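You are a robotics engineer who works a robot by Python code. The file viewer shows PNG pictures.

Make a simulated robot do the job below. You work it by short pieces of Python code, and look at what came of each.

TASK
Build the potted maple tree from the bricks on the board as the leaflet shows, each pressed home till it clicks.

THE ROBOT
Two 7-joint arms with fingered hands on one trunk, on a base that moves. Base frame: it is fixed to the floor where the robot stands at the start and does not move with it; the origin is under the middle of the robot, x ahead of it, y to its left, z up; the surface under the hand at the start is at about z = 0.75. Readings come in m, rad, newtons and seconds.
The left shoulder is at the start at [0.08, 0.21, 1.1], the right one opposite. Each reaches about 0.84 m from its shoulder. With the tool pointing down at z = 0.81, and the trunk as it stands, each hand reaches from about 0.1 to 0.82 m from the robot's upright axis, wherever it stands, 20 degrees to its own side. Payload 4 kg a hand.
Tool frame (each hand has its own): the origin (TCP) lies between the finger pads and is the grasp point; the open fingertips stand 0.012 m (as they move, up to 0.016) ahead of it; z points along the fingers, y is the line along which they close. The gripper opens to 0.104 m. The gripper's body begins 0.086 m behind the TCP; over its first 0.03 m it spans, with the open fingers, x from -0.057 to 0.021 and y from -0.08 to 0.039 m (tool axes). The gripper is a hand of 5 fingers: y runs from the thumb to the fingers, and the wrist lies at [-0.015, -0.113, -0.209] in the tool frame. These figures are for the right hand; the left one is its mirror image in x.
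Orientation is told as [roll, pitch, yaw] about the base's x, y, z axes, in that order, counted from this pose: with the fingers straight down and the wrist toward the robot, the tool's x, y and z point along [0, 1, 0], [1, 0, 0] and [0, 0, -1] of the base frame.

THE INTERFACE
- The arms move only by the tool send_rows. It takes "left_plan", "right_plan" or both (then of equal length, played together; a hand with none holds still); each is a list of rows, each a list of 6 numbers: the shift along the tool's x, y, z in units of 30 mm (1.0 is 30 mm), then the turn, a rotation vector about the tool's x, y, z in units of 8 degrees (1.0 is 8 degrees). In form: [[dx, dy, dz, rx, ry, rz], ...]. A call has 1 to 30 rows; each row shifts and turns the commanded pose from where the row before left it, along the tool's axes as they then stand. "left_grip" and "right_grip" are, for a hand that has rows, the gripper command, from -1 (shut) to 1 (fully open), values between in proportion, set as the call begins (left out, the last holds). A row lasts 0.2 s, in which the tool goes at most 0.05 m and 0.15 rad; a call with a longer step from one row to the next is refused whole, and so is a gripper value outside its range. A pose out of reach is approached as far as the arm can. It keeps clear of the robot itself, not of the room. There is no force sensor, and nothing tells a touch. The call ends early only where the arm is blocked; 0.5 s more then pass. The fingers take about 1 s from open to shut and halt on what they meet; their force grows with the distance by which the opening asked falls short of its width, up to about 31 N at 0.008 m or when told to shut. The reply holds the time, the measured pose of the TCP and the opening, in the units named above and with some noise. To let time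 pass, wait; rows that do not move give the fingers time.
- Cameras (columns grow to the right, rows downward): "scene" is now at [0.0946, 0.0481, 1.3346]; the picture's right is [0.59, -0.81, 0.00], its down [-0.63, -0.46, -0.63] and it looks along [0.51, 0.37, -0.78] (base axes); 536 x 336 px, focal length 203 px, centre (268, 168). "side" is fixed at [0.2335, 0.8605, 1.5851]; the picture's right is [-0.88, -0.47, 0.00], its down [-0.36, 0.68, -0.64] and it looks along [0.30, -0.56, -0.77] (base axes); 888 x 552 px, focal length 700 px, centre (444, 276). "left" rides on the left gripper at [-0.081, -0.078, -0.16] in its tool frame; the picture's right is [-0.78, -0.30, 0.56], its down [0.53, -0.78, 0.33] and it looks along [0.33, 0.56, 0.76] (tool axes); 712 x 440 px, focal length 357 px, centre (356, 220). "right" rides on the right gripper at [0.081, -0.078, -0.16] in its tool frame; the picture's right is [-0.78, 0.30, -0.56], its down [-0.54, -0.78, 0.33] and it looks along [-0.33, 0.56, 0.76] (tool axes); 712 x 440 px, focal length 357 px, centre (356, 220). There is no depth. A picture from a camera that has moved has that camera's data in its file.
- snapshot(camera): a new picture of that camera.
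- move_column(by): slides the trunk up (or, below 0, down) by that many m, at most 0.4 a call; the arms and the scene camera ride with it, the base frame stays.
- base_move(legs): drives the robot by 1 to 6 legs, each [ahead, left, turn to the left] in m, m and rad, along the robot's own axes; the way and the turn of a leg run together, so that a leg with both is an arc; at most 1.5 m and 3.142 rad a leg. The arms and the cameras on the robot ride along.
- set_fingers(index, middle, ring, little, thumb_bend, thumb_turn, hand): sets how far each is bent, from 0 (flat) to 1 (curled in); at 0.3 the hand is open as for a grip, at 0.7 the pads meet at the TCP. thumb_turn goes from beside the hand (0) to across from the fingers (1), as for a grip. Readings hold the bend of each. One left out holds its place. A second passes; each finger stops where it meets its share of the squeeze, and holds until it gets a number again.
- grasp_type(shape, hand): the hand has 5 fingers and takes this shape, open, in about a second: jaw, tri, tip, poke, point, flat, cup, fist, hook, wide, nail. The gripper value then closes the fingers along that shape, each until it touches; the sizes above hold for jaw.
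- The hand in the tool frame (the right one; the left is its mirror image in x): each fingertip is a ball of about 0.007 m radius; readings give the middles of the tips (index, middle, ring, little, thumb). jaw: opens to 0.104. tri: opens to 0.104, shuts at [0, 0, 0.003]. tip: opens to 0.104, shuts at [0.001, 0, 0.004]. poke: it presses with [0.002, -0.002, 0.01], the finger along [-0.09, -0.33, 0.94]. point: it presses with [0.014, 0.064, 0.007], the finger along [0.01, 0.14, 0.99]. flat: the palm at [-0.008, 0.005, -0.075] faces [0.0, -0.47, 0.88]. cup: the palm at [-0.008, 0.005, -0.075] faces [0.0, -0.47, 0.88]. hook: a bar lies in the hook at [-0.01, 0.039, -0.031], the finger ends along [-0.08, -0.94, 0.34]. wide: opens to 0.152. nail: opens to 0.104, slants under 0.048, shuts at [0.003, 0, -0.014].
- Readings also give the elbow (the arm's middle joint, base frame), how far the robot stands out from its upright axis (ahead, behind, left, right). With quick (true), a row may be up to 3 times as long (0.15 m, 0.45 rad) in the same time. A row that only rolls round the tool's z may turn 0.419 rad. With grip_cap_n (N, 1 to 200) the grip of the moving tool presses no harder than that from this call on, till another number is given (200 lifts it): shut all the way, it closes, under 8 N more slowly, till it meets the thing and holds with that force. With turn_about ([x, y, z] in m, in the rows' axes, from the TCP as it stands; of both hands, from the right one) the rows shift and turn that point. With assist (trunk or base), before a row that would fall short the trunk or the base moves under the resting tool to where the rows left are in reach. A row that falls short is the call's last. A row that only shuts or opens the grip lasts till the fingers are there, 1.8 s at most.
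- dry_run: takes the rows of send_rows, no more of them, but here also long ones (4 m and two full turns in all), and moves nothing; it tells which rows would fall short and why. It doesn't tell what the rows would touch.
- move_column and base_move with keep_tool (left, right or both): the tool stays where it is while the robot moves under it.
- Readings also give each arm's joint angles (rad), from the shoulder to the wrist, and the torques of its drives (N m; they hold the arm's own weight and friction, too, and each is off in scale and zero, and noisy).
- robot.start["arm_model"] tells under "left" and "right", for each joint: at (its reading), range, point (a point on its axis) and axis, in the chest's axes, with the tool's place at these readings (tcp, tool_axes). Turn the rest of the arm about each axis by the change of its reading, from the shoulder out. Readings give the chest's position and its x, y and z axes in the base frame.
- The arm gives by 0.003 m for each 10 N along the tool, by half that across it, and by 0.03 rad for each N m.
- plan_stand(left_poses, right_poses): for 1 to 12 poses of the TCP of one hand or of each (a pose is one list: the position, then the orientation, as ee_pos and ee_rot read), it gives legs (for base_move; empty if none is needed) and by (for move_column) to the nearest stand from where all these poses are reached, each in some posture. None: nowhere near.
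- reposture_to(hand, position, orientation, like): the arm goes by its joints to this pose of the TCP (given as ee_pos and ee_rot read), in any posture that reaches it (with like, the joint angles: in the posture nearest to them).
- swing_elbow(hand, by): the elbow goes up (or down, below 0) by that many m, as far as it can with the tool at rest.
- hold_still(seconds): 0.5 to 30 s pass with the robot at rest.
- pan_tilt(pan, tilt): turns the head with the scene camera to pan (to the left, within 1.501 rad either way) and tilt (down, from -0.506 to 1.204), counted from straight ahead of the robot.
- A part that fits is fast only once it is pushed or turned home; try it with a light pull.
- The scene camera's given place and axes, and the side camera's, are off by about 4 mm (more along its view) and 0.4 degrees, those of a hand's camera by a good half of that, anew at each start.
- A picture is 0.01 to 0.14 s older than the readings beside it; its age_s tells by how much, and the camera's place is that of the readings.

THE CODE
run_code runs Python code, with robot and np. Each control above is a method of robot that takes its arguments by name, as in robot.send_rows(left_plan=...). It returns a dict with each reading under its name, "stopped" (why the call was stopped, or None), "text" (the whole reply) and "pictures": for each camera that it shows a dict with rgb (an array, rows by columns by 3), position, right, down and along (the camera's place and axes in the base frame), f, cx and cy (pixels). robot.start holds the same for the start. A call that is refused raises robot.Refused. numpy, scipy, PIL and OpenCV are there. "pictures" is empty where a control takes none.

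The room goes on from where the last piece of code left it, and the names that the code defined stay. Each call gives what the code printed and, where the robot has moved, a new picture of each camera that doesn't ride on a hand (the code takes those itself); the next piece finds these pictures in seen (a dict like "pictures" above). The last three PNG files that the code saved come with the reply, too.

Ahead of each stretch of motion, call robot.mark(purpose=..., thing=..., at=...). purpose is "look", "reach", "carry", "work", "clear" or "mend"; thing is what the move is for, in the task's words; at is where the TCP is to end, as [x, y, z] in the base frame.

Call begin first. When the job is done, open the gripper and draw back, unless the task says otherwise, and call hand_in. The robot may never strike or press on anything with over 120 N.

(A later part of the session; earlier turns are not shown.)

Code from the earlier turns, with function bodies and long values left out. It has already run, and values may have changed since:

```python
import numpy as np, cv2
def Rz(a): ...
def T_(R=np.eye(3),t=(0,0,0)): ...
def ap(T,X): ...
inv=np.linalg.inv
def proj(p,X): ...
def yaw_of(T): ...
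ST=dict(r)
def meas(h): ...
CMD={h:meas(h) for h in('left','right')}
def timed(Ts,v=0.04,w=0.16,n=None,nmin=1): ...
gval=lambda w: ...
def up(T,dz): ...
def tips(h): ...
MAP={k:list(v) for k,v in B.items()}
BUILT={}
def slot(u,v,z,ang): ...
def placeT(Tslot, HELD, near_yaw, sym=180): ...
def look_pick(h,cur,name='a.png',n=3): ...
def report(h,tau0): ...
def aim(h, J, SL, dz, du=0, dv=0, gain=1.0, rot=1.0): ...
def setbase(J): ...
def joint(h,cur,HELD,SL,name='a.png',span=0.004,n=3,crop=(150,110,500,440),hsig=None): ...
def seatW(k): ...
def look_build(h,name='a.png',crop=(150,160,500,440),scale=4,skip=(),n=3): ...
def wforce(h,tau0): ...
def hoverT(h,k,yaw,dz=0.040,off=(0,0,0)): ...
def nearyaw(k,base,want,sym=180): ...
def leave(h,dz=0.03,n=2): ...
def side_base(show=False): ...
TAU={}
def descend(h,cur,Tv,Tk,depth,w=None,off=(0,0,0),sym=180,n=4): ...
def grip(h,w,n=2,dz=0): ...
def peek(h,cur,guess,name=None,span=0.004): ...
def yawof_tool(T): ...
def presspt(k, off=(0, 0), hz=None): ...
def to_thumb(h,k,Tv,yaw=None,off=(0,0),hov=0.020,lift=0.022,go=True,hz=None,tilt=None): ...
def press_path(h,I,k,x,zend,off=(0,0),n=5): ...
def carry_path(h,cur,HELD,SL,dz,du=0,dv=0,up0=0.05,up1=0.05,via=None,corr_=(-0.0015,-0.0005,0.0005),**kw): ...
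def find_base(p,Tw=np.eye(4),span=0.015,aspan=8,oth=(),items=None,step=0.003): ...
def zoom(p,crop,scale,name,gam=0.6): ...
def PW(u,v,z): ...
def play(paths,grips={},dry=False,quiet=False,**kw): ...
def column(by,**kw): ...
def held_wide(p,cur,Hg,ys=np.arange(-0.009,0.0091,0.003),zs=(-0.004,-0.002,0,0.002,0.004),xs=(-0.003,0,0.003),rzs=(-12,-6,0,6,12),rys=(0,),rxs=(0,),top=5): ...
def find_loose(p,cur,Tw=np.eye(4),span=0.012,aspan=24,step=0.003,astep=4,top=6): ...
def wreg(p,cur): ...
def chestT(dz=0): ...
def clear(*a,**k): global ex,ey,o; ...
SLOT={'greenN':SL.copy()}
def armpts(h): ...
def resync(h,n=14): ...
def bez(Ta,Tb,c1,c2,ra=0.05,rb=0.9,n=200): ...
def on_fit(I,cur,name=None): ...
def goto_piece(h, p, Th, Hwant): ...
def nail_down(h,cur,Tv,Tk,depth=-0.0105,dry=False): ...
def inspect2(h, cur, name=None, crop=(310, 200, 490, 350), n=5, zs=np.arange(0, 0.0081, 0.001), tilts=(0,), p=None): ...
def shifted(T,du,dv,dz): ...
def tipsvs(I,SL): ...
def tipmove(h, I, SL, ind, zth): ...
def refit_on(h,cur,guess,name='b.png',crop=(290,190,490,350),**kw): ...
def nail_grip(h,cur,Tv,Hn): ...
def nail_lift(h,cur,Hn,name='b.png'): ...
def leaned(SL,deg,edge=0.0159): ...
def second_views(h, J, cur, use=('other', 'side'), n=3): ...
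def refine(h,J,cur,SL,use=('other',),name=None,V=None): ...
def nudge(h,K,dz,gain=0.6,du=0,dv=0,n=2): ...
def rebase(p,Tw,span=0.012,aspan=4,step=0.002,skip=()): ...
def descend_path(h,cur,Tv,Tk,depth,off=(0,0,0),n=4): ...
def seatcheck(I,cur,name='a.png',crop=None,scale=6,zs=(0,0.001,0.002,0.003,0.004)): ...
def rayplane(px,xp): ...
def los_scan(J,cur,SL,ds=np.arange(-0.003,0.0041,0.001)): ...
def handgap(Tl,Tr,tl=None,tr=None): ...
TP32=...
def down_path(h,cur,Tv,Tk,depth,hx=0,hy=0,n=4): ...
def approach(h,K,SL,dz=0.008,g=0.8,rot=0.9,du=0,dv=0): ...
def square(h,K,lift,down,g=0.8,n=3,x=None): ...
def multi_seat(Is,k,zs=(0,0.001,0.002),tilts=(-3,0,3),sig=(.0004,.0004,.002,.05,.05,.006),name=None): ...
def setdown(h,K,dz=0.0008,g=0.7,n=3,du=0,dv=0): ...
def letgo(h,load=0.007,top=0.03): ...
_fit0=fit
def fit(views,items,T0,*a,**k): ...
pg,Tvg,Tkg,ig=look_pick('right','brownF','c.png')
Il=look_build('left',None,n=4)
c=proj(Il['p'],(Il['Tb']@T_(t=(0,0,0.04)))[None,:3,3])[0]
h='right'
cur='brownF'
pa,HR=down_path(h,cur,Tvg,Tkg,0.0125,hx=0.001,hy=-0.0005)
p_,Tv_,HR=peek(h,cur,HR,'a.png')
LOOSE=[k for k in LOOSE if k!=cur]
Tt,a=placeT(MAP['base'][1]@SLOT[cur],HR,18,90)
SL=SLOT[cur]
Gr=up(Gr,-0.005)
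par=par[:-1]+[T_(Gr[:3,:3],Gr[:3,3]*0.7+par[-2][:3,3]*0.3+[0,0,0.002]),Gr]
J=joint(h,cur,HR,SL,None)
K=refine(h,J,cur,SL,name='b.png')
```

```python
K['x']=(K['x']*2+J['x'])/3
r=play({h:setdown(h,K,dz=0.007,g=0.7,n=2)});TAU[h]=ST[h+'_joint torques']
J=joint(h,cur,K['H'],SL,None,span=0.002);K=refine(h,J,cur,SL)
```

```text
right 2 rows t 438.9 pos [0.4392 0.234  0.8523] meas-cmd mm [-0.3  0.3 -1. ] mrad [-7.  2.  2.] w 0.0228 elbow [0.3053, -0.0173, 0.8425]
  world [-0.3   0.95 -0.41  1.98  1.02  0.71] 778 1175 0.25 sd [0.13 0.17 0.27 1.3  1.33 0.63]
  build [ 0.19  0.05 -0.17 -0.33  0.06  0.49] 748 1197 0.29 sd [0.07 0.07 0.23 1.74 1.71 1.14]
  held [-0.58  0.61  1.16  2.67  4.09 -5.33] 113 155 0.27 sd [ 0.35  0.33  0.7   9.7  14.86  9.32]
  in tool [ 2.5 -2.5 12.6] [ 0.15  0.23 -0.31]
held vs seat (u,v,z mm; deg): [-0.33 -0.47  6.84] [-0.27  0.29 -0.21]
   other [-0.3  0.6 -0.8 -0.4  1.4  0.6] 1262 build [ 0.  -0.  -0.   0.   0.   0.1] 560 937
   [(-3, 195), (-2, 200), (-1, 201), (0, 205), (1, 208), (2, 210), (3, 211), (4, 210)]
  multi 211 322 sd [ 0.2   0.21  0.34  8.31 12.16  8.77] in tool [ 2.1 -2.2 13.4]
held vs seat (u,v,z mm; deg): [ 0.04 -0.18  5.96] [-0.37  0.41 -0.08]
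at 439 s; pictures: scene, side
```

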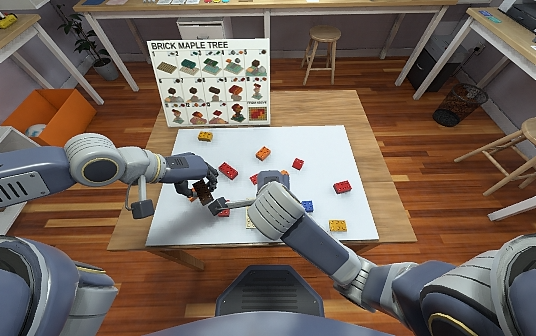

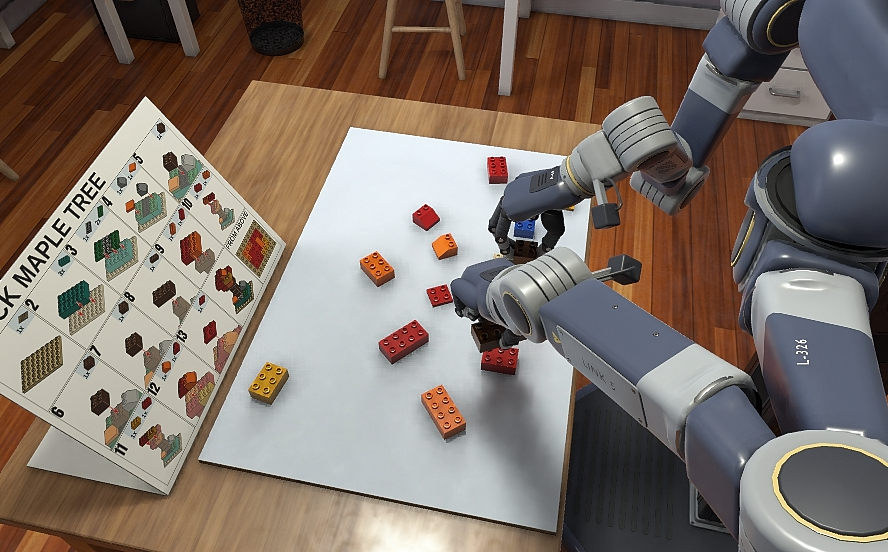

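```python
def pushhome(h,K,zend=-0.011,g=0.6,du=0,dv=0):
    T1=setdown(h,K,dz=K['x'][2],g=g,du=du,dv=dv)[-1];z0=K['x'][2]
    return [up(T1,z-z0) for z in (z0-(z0-0.002)*0.45,0.002,-0.001,zend*0.4,zend*0.72,zend)]
K['x']=(K['x']*2+J['x'])/3;pa=pushhome(h,K)
robot.mark(purpose='work',thing='third brown 2x2 brick',at=pa[-1][:3,3].tolist())
r=play({h:pa});print('F',np.round(wforce(h,TAU[h]),1),'meas-cmd',np.round((meas(h)[:3,3]-CMD[h][:3,3])*1000,1))
J2=joint(h,cur,K['H'],SL,None,span=0.004);K2=refine(h,J2,cur,SL)
def zoomat(p,pt,name,w=140,hh=140,scale=7,gam=0.5):
    c=proj(p,np.array(pt)[None])[0];H_,W_=p['rgb'].shape[:2];x0=int(np.clip(c[0]-w/2,0,W_-w));y0=int(np.clip(c[1]-hh/2,0,H_-hh));zoom(p,(x0,y0,x0+w,y0+hh),scale,name,gam)
zoomat(J2['p'],(J2['Tb']@SL)[:3,3],'a.png');zoomat(K2['V'][0],(J2['Tb']@SL)[:3,3],'b.png')
```

```text
right 6 rows t 440.6 pos [0.4434 0.235  0.8471] meas-cmd mm [ 3.7  1.3 11.1] mrad [  8. -10.   0.] w 0.0238 elbow [0.2948, -0.0209, 0.8422]
F [ 1.6 -5.6 26.5] meas-cmd [ 3.7  1.3 11.1]
  world [ 0.47 -0.18  0.02 -0.6   0.6  -1.55] 787 1207 0.26 sd [0.12 0.16 0.23 1.24 1.28 0.61]
  build [ 0.14  0.07 -0.19 -0.45 -0.2   0.27] 744 1180 0.3 sd [0.07 0.07 0.22 1.75 1.9  1.13]
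  held [ -1.39   0.32   0.84  -9.37  12.95 -22.09] 102 145 0.25 sd [ 0.45  0.4   0.83  9.57 16.3   9.08]
  in tool [ 2.3 -3.7  8.6] [-0.54  0.74 -1.27]
held vs seat (u,v,z mm; deg): [-0.37  1.03  4.77] [-0.32  0.41 -1.39]
   other [ 0.2  0.3 -1.   0.4  1.4  0.9] 1220 build [ 0.  -0.  -0.   0.   0.   0.2] 544 914
   [(-3, 184), (-2, 190), (-1, 195), (0, 198), (1, 199), (2, 196), (3, 197), (4, 180)]
  multi 199 310 sd [ 0.21  0.2   0.34  8.   12.47  8.22] in tool [ 2.2 -3.7  8.9]
held vs seat (u,v,z mm; deg): [-0.24  1.01  4.43] [-0.66  0.44 -1.5 ]
at 441 s; pictures: scene, side, a.png, b.png
```

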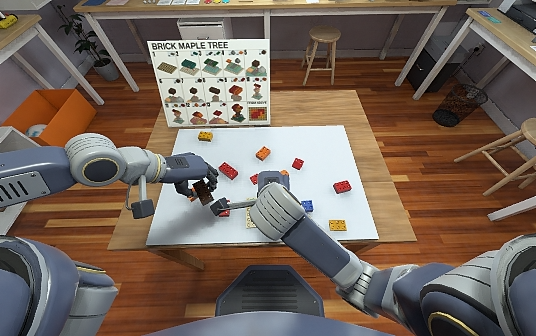

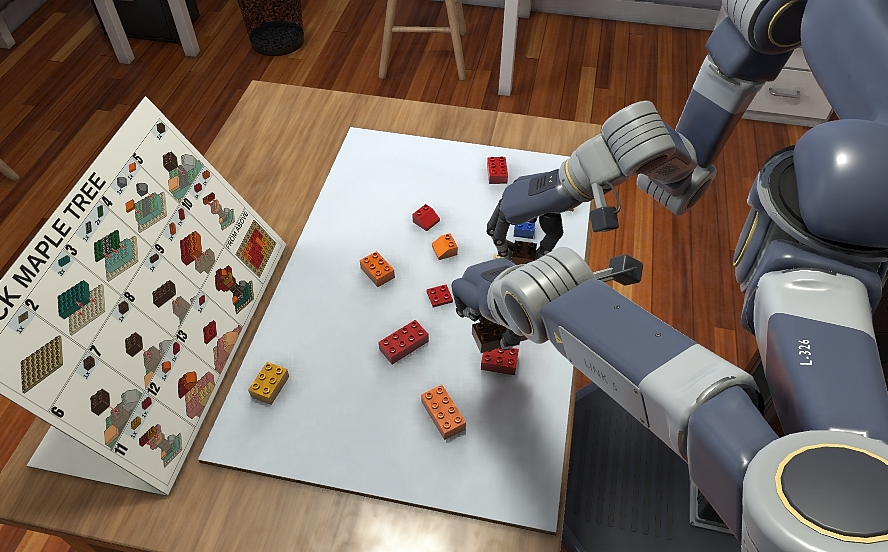

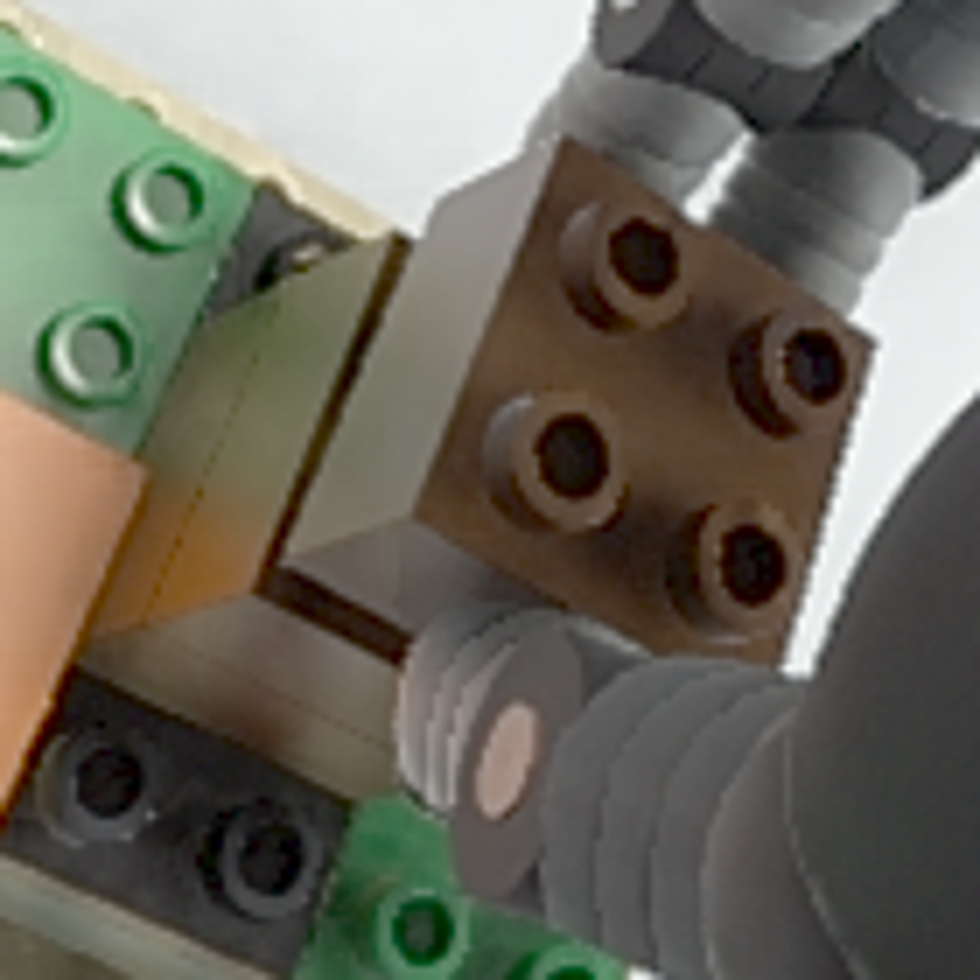

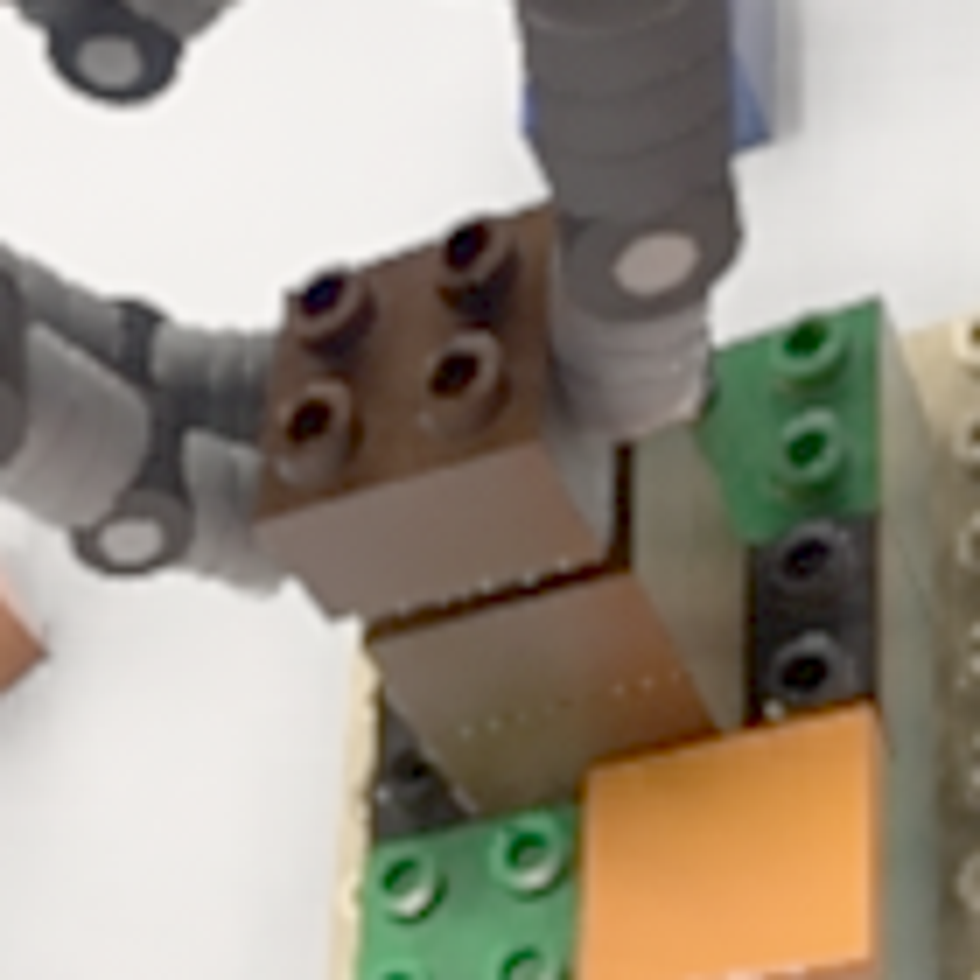

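```python
robot.mark(purpose='mend',thing='third brown 2x2 brick (stood on the stud tops)',at=up(CMD[h],0.0135)[:3,3].tolist())
r=play({h:[up(CMD[h],d) for d in (0.006,0.011,0.0138)]});print('F',np.round(wforce(h,TAU[h]),1),'meas-cmd',np.round((meas(h)[:3,3]-CMD[h][:3,3])*1000,1))
J=joint(h,cur,K2['H'],SL,None,span=0.003);K=refine(h,J,cur,SL)
```

```text
right 3 rows t 441.7 pos [0.4411 0.2353 0.8491] meas-cmd mm [ 1.4  1.6 -0.7] mrad [-7.  1.  2.] w 0.0222 elbow [0.3007, -0.0158, 0.8429]
F [0.1 0.3 0.1] meas-cmd [ 1.4  1.6 -0.7]
  world [-0.8   0.08  0.58  0.75 -0.17 -0.15] 771 1170 0.26 sd [0.13 0.17 0.25 1.32 1.35 0.62]
  build [ 0.14  0.12 -0.24 -0.39 -0.18  0.51] 731 1183 0.29 sd [0.07 0.07 0.23 1.76 1.71 1.13]
  held [ 0.7   0.22 -1.49 35.39 18.08 20.45] 105 154 0.29 sd [ 0.39  0.34  0.72  9.45 15.15  9.05]
  in tool [ 2.8 -4.3  9.4] [2.03 1.04 1.17]
held vs seat (u,v,z mm; deg): [-1.51 -1.05  6.31] [-2.44  1.96 -0.31]
   other [ 0.9 -0.5  0.4 -0.1  0.8  2.2] 1235 build [0.  0.  0.1 0.  0.  0.3] 560 918
   [(-3, 161), (-2, 183), (-1, 192), (0, 188), (1, 199), (2, 197), (3, 196), (4, 196)]
  multi 199 327 sd [ 0.21  0.22  0.34  8.   11.85  8.28] in tool [ 2.4 -3.9 10.3]
held vs seat (u,v,z mm; deg): [-1.09 -0.64  5.4 ] [-2.29  1.9  -0.21]
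at 442 s; pictures: scene, side
```

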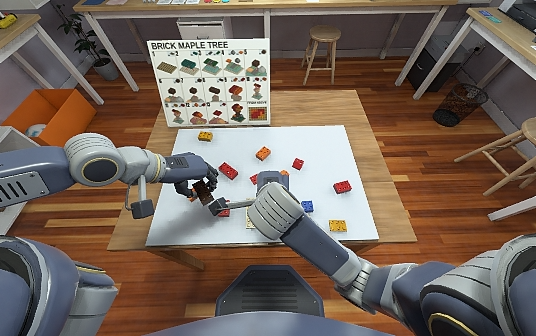

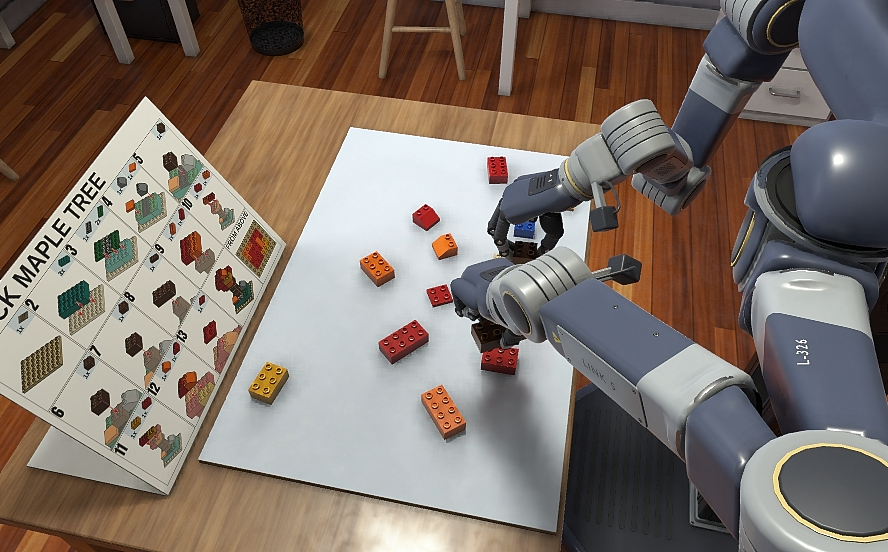

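```python
G=aim(h,K,SL,0.0055,du=0,dv=0.0003,rot=0.9)
r=play({h:[up(G,0.001),G]});print('meas-cmd',np.round((meas(h)[:3,3]-CMD[h][:3,3])*1000,1));TAU[h]=ST[h+'_joint torques']
J=joint(h,cur,K['H'],SL,None,span=0.002);K=refine(h,J,cur,SL)
```

```text
right 2 rows t 442.6 pos [0.4407 0.233  0.8497] meas-cmd mm [ 0.2 -0.1 -0.4] mrad [-2.  3. -4.] w 0.0236 elbow [0.302, -0.021, 0.8438]
meas-cmd [ 0.2 -0.1 -0.4]
  world [-0.85 -0.42 -0.09  0.29  0.49 -0.88] 771 1171 0.26 sd [0.12 0.17 0.25 1.27 1.3  0.61]
  build [ 0.11  0.03 -0.04 -0.44 -0.07  0.18] 737 1189 0.27 sd [0.07 0.08 0.22 1.75 1.72 1.14]
  held [  0.15   0.01   0.16 -13.35   5.71 -32.52] 104 152 0.3 sd [ 0.42  0.39  0.74  9.82 14.92 10.06]
  in tool [ 2.3 -3.8 10.2] [-0.77  0.33 -1.86]
held vs seat (u,v,z mm; deg): [ 0.79 -0.36  6.35] [-0.58 -0.41 -2.08]
   other [ 0.9 -0.4  0.3 -0.4  0.3  1.7] 1231 build [ 0.  -0.   0.   0.   0.   0.5] 555 926
   [(-3, 183), (-2, 191), (-1, 192), (0, 197), (1, 201), (2, 200), (3, 201), (4, 196)]
  multi 201 323 sd [ 0.22  0.22  0.35  8.04 11.71  8.74] in tool [ 2.1 -3.6 10.6]
held vs seat (u,v,z mm; deg): [ 1.01 -0.23  5.98] [-0.72 -0.52 -2.12]
at 443 s; pictures: scene, side
```

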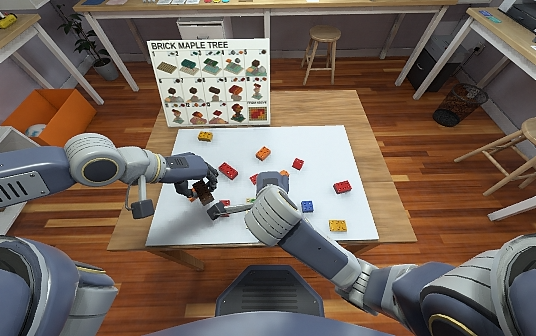

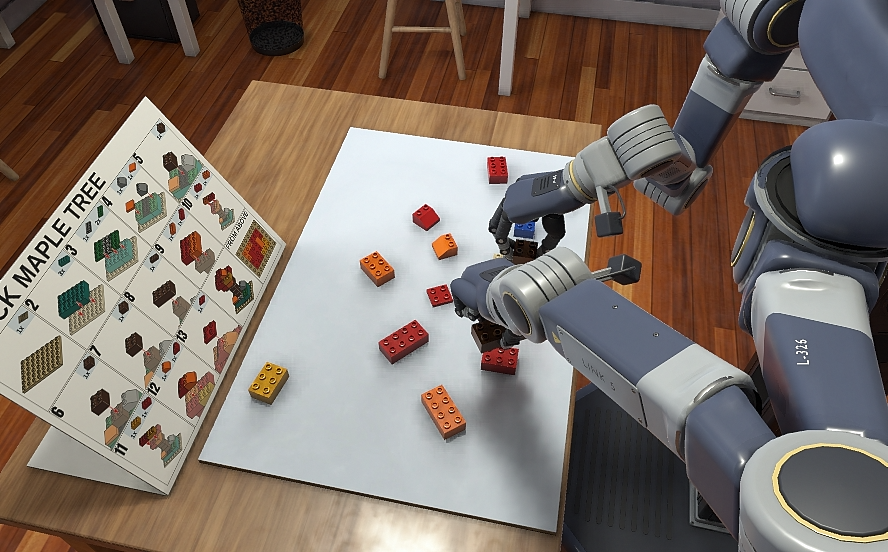

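```python
K['x']=(K['x']*2+J['x'])/3;K['x'][5]*=1.2
r=play({h:setdown(h,K,dz=0.0015,g=0.65)});print('F',np.round(wforce(h,TAU[h]),1),'meas-cmd',np.round((meas(h)[:3,3]-CMD[h][:3,3])*1000,1))
J=joint(h,cur,K['H'],SL,None,span=0.002);K=refine(h,J,cur,SL);zoomat(J['p'],(J['Tb']@SL)[:3,3],'a.png')
```

```text
right 3 rows t 443.7 pos [0.4419 0.2343 0.8475] meas-cmd mm [1.4 0.4 2. ] mrad [-3.  1.  2.] w 0.024 elbow [0.2936, -0.0239, 0.8432]
F [ 0.3 -2.2  5.8] meas-cmd [1.4 0.4 2. ]
  world [-0.78  0.53 -0.3   0.77  1.3  -1.06] 795 1192 0.25 sd [0.12 0.16 0.22 1.21 1.24 0.6 ]
  build [ 0.12  0.08 -0.06 -0.53 -0.    0.67] 727 1183 0.29 sd [0.07 0.08 0.21 1.76 1.71 1.13]
  held [-0.46  0.07  1.04 16.05  0.41  0.  ] 109 152 0.28 sd [ 0.43  0.37  0.74  9.57 15.52  9.35]
  in tool [ 2.3 -4.   9.5] [0.92 0.02 0.  ]
held vs seat (u,v,z mm; deg): [0.25 0.22 5.02] [-0.63  0.43 -0.2 ]
   other [ 0.9 -0.4  0.3 -0.5  0.3  1.7] 1231 build [ 0.  -0.  -0.   0.   0.   0.1] 552 923
   [(-3, 188), (-2, 196), (-1, 198), (0, 209), (1, 209), (2, 208), (3, 210), (4, 208)]
  multi 210 325 sd [ 0.22  0.23  0.35  8.46 11.82  8.64] in tool [ 1.9 -3.6 10.5]
held vs seat (u,v,z mm; deg): [0.71 0.75 4.05] [-0.43  0.48  0.04]
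at 444 s; pictures: scene, side, a.png
```

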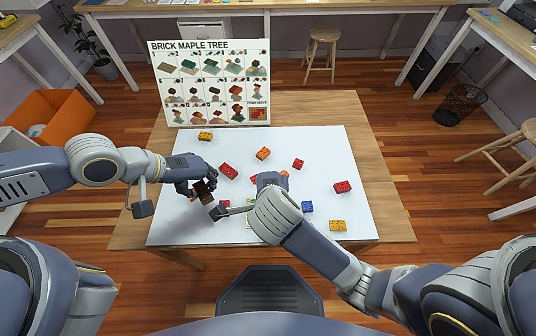

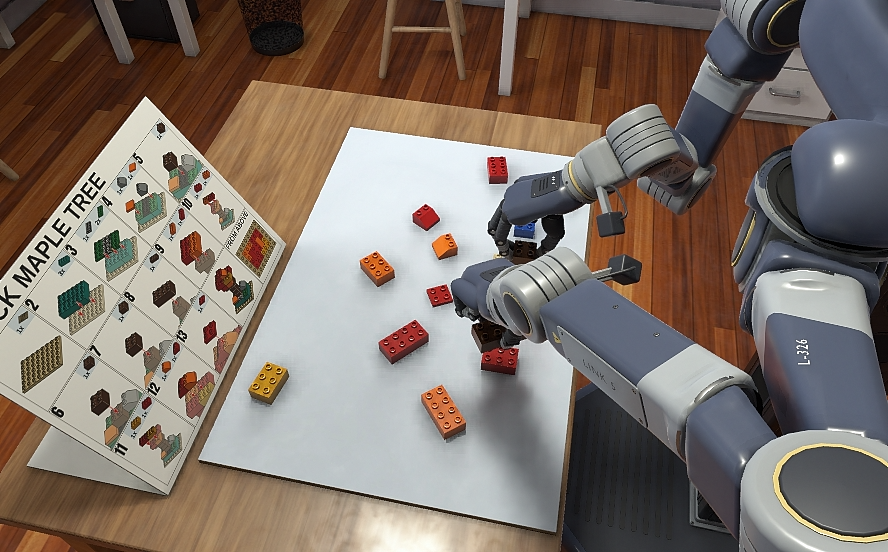

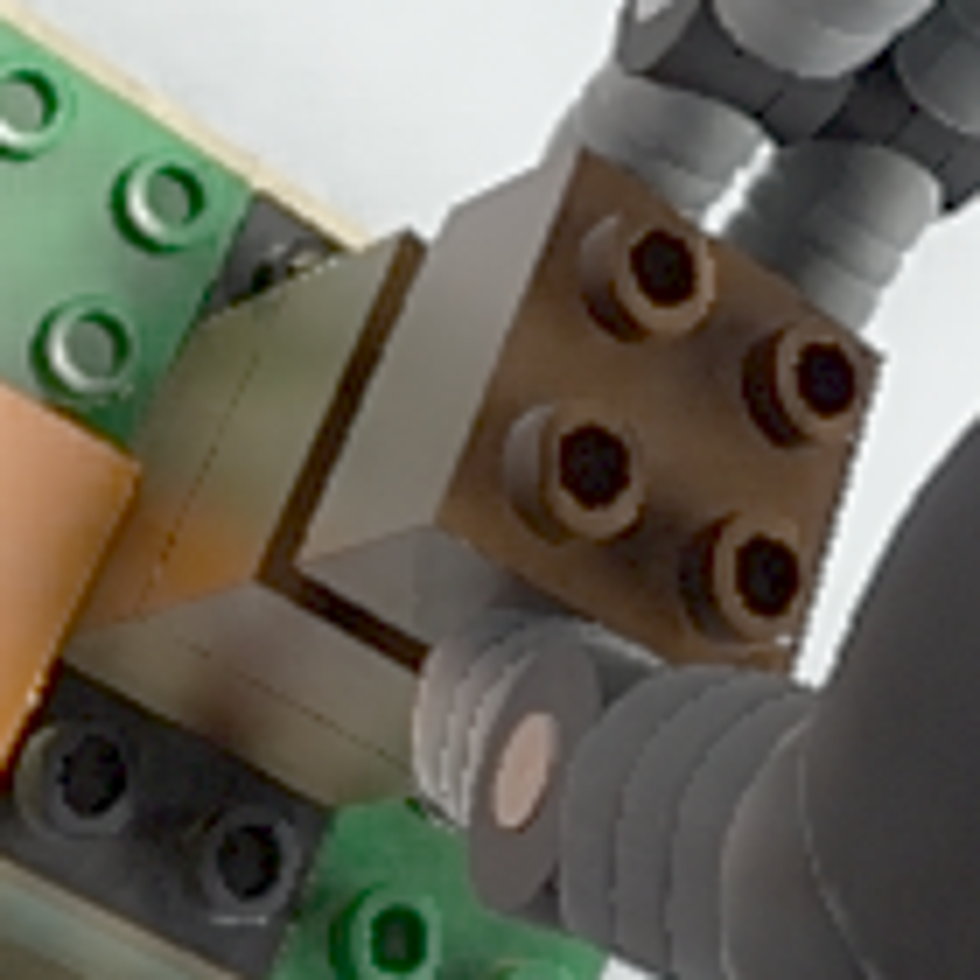

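```python
xm=np.array([0.00055,0.00055,0.0044,0,0,0.0])
r=play({h:square(h,K,0.0025,0.0,g=1.15,x=xm,n=2)});print('F',np.round(wforce(h,TAU[h]),1),'meas-cmd',np.round((meas(h)[:3,3]-CMD[h][:3,3])*1000,1))
J=joint(h,cur,K['H'],SL,None,span=0.002);K=refine(h,J,cur,SL);zoomat(J['p'],(J['Tb']@SL)[:3,3],'a.png')
```

```text
right 4 rows t 444.8 pos [0.4399 0.2337 0.8464] meas-cmd mm [ 0.2 -0.6  0.9] mrad [-2.  1. -3.] w 0.0231 elbow [0.2936, -0.0239, 0.8432]
F [ 1.4 -1.1  3.6] meas-cmd [ 0.2 -0.6  0.9]
  world [ 0.36  0.69  0.29  0.34 -0.49 -0.84] 787 1180 0.27 sd [0.12 0.17 0.23 1.25 1.28 0.62]
  build [ 0.66 -0.09 -0.03 -0.48 -0.77 18.92] 724 1178 0.28 sd [0.07 0.08 0.22 1.76 1.72 1.13]
  held [ -0.64   0.5    0.83 -15.29  -1.04  22.71] 101 152 0.28 sd [ 0.42  0.37  0.73  9.54 15.82 10.24]
  in tool [ 2.2 -4.2  9.6] [-0.88 -0.06  1.3 ]
held vs seat (u,v,z mm; deg): [-0.66 -0.61  4.21] [-0.42 -0.41  0.06]
   other [ 0.8 -0.5  0.3 -0.2  0.3  1.7] 1224 build [ 0. -0.  0.  0. -0.  0.] 549 919
   [(-3, 185), (-2, 191), (-1, 193), (0, 208), (1, 213), (2, 215), (3, 213), (4, 200)]
  multi 215 324 sd [ 0.21  0.22  0.36  8.34 12.18  9.01] in tool [ 1.8 -3.7 10.4]
held vs seat (u,v,z mm; deg): [-0.29 -0.08  3.45] [ 0.19 -0.37  0.4 ]
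at 445 s; pictures: scene, side, a.png
```

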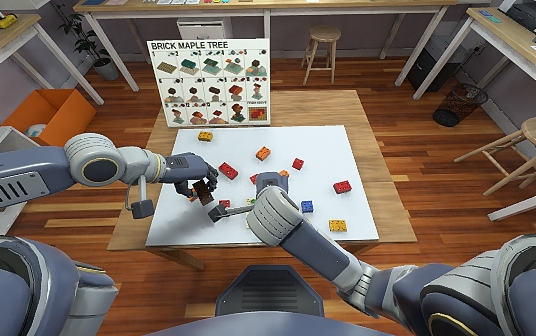

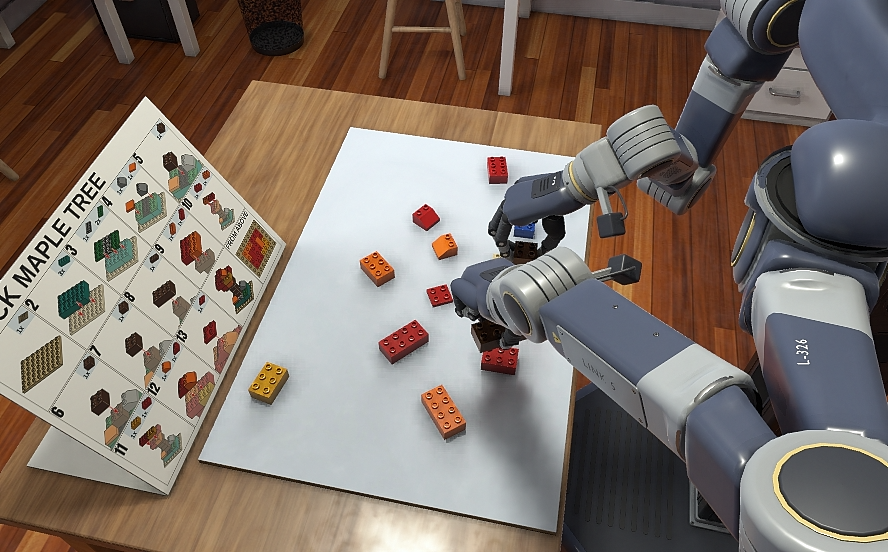

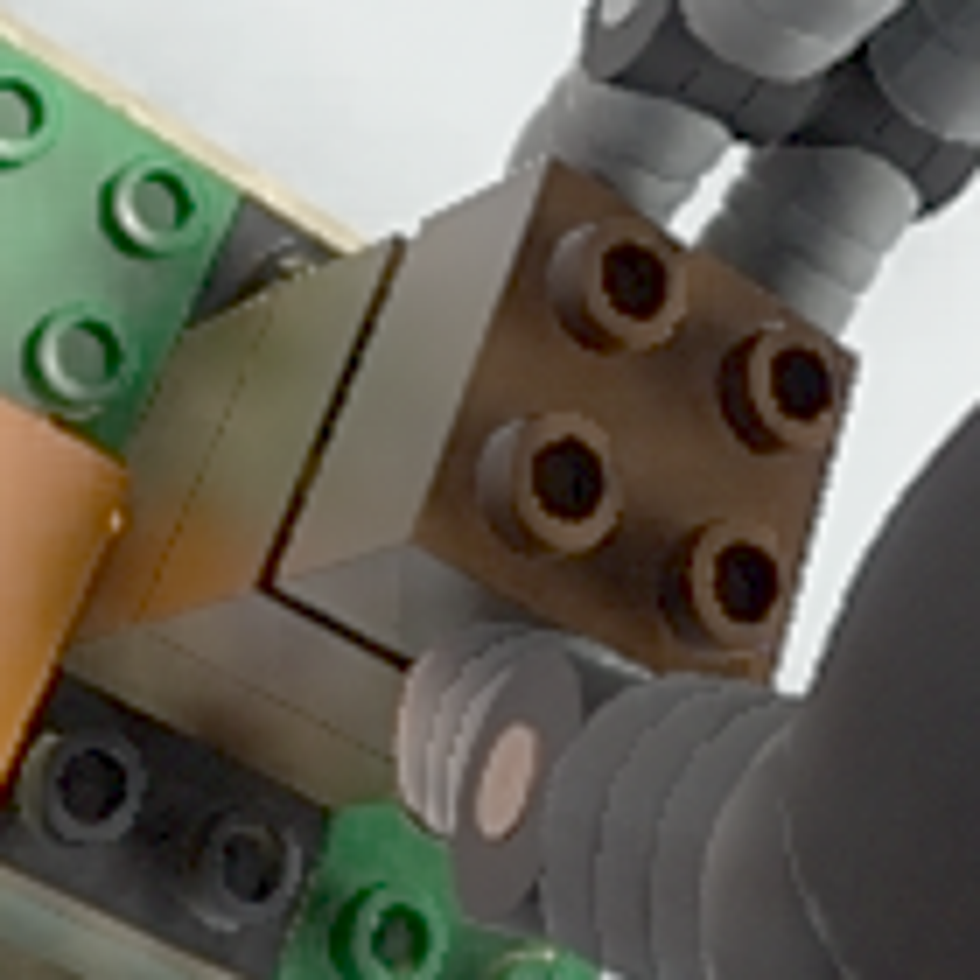

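```python
pa=[up(CMD[h],-d) for d in (0.003,0.0065,0.0095,0.012)]
robot.mark(purpose='work',thing='third brown 2x2 brick',at=pa[-1][:3,3].tolist())
r=play({h:pa});print('F',np.round(wforce(h,TAU[h]),1),'meas-cmd',np.round((meas(h)[:3,3]-CMD[h][:3,3])*1000,1))
setbase(J);J2=joint(h,cur,K['H'],SL,None,span=0.004);K2=refine(h,J2,cur,SL)
zoomat(J2['p'],(J2['Tb']@SL)[:3,3],'a.png');zoomat(K2['V'][0],(J2['Tb']@SL)[:3,3],'b.png')
```

```text
right 4 rows t 446.1 pos [0.4399 0.2343 0.8421] meas-cmd mm [0.2 0.  8.6] mrad [ 6. -5. -2.] w 0.0236 elbow [0.2906, -0.0296, 0.84]
F [ 1.8 -4.9 22.2] meas-cmd [0.2 0.  8.6]
  world [-1.73  0.24 -0.46  0.55  0.93  1.17] 788 1179 0.26 sd [0.11 0.16 0.22 1.22 1.25 0.61]
  build [ 0.02 -0.06  0.07 -0.83 -0.08  0.11] 725 1144 0.29 sd [0.08 0.08 0.22 1.92 1.94 1.12]
  held [ 0.25 -0.22 -0.75  0.76  1.55  1.17] 98 144 0.25 sd [ 0.62  0.56  0.98 11.24 17.46 10.18]
  in tool [ 1.6 -3.4  9.2] [0.04 0.09 0.07]
held vs seat (u,v,z mm; deg): [ 0.05  0.3  -0.28] [0.56 0.02 0.42]
   other [ 1.   0.4  0.1 -0.7 -0.2  1.1] 1208 build [ 0. -0. -0.  0.  0.  0.] 523 884
   [(-3, 195), (-2, 197), (-1, 195), (0, 196), (1, 193), (2, 162), (3, 140), (4, 123)]
  multi 197 325 sd [ 0.24  0.27  0.39  9.01 12.52  9.04] in tool [ 2.2 -4.1  8.2]
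held vs seat (u,v,z mm; deg): [-0.51 -0.41  0.67] [-0.24  0.27  0.38]
at 446 s; pictures: scene, side, a.png, b.png
```

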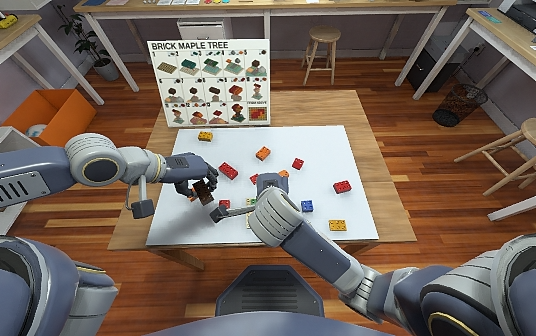

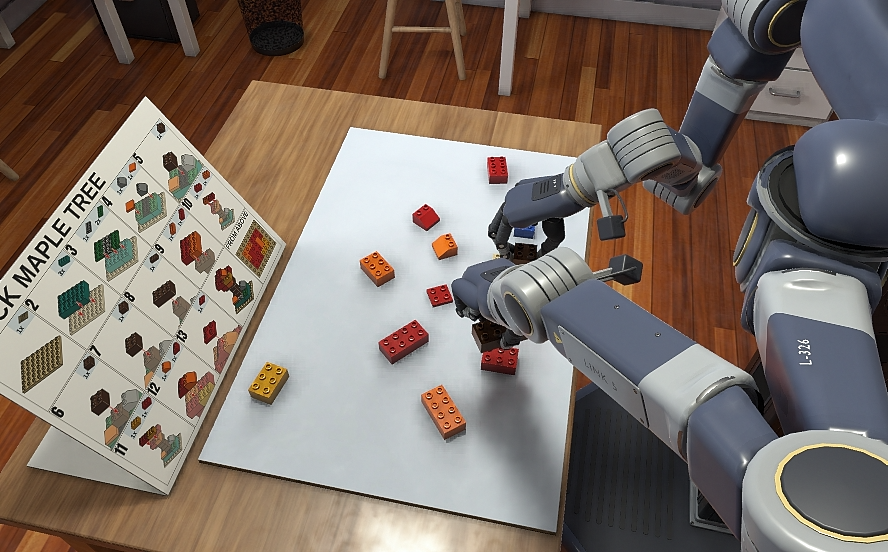

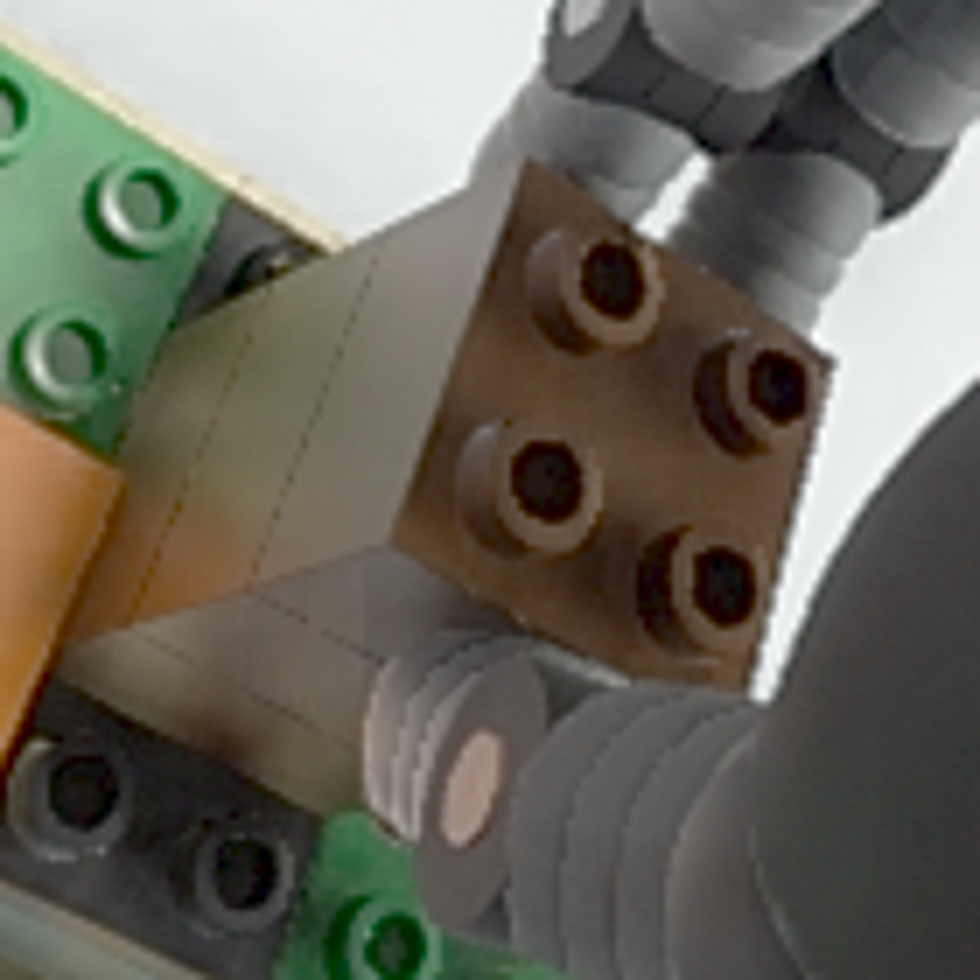

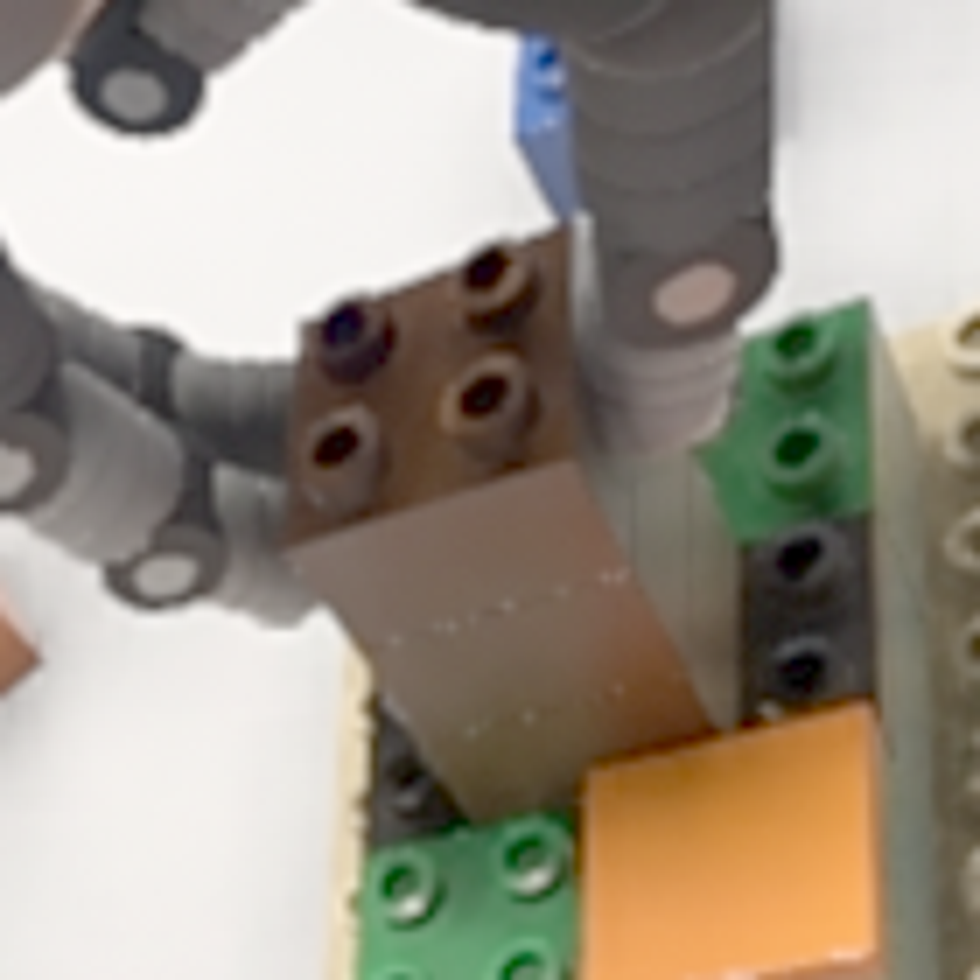

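```python
setbase(J2);BUILT[cur]=SL.copy();yb=yaw_of(MAP['base'][1]);print(yb)
SLOT['brown24']=slot(4,3,0.0896,0);SLOT['red24']=slot(3,3,0.1088,90);SLOT['or24']=slot(5,3,0.1088,90)
SLOT['or23']=slot(2.5,4,0.128,0);SLOT['red23N']=slot(5.5,4,0.128,0);SLOT['red23R']=slot(2.5,2,0.128,0);SLOT['yelF']=slot(5.5,2,0.128,0)
SLOT['rslope']=slot(3,3,0.1472,180);SLOT['oslope']=slot(5,3,0.1472,0);SLOT['redpl']=slot(4,3,0.1664,0)
print({k:(MAP[k][0].nx,MAP[k][0].ny,MAP[k][0].h) for k in LOOSE})
lg=letgo('right',0.0086,0.028);T1=lg[-1]
y=nearyaw('or23',90,65,180);Gr=hoverT('right','or23',y,0.048);Gr[:3,3]-=Gr[:3,0]*0.009
par=lg+timed(bez(T1,Gr,T1[:3,3]+[0.05,0,0.03],Gr[:3,3]+[0,0,0.07],0.1,0.9))
print(y,len(par),clear('right',par[4:]+[up(Gr,-0.033)],tp=TP32['right'],skip=('or23',)),handgap([CMD['left']]*len(par),par));play({'right':par+[up(Gr,-0.033)]},dry=True)
```

```text
-70.63954065367057
{'oslope': (2, 2, np.float64(0.01850775322120318)), 'rslope': (2, 2, np.float64(0.01850775322120318)), 'red24': (4, 2, np.float64(0.01850775322120318)), 'or24': (4, 2, np.float64(0.01850775322120318)), 'or23': (3, 2, np.float64(0.01850775322120318)), 'red23R': (3, 2, np.float64(0.01850775322120318)), 'red23N': (3, 2, np.float64(0.01850775322120318)), 'yelR': (3, 2, np.float64(0.005638474654708017)), 'yelF': (3, 2, np.float64(0.01850775322120318)), 'redpl': (2, 2, np.float64(0.005638474654708017)), 'blue': (2, 2, np.float64(0.01850775322120318))}
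65.41536856860316 17 [(9.3, 'brownF', 1.25), (27.5, 'brownR', 0.5), (44.1, 'grey', 0.0), (44.8, 'brownN', 0.0)] (46, 4, [-85.0, -85.0, -168.0, 32.0], [85.0, -85.0, -168.0, 32.0])
18 rows every row is in reach
right fingertips at the last pose, as now bent (base frame): [[0.654, 0.318, 0.775], [0.67, 0.31, 0.776], [0.676, 0.284, 0.844], [0.686, 0.279, 0.849], [0.645, 0.277, 0.776]]
at 446 s; pictures: scene, side
```

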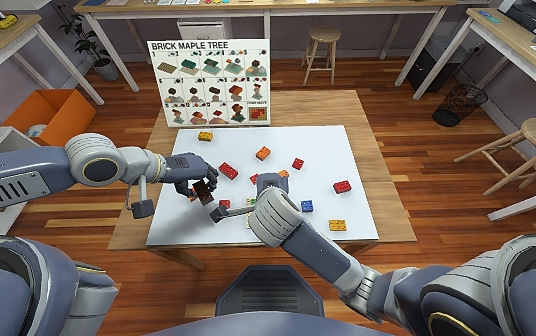

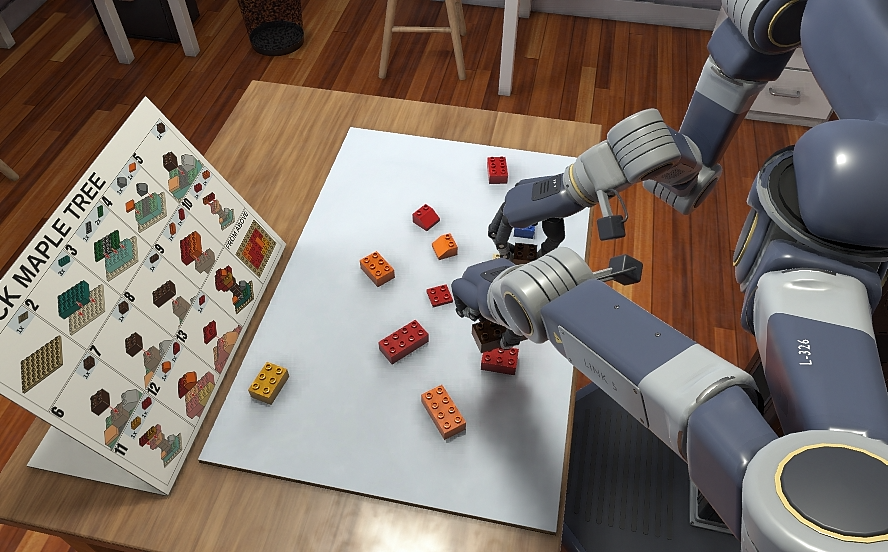

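```python
robot.mark(purpose='reach',thing='orange 2x3 brick',at=up(Gr,-0.032)[:3,3].tolist())
r=play({'right':par},{'right':gval(0.052)})
h='right';cur='or23'
pg,Tvg,Tkg,ig=look_pick(h,cur,'c.png')
Il=look_build('left',None,n=4);setbase(Il);zoomat(Il['p'],(Il['Tb']@T_(t=(0,0,0.06)))[:3,3],'a.png',170,170,6)
```

```text
right 17 rows t 449.9 pos [0.6556 0.2971 0.8125] meas-cmd mm [ 2.  -1.3 -0.4] mrad [-6. -1. -3.] w 0.0512 elbow [0.4197, 0.0049, 0.8948]
world [ 0.44  0.84 -0.35 -0.67 -0.85 -1.09] 461 669 0.26
brick [-0.18  0.06  0.   -0.06  0.19  3.98] 188 252 0.27 sd [0.11 0.11 0.19 1.96 1.96 5.13]
vis-cmd [ 2.  -0.2 -0.7] [-3.7  0.1 -0.9] brick in tool [13.   1.  49.4]
  world [-0.7 -1.  -0.2  1.7  2.9  0.3] 915 build [-0.1  0.1 -0.   0.7 -0.6  1.6] 922 1473
at 450 s; pictures: scene, side, c.png, a.png
```

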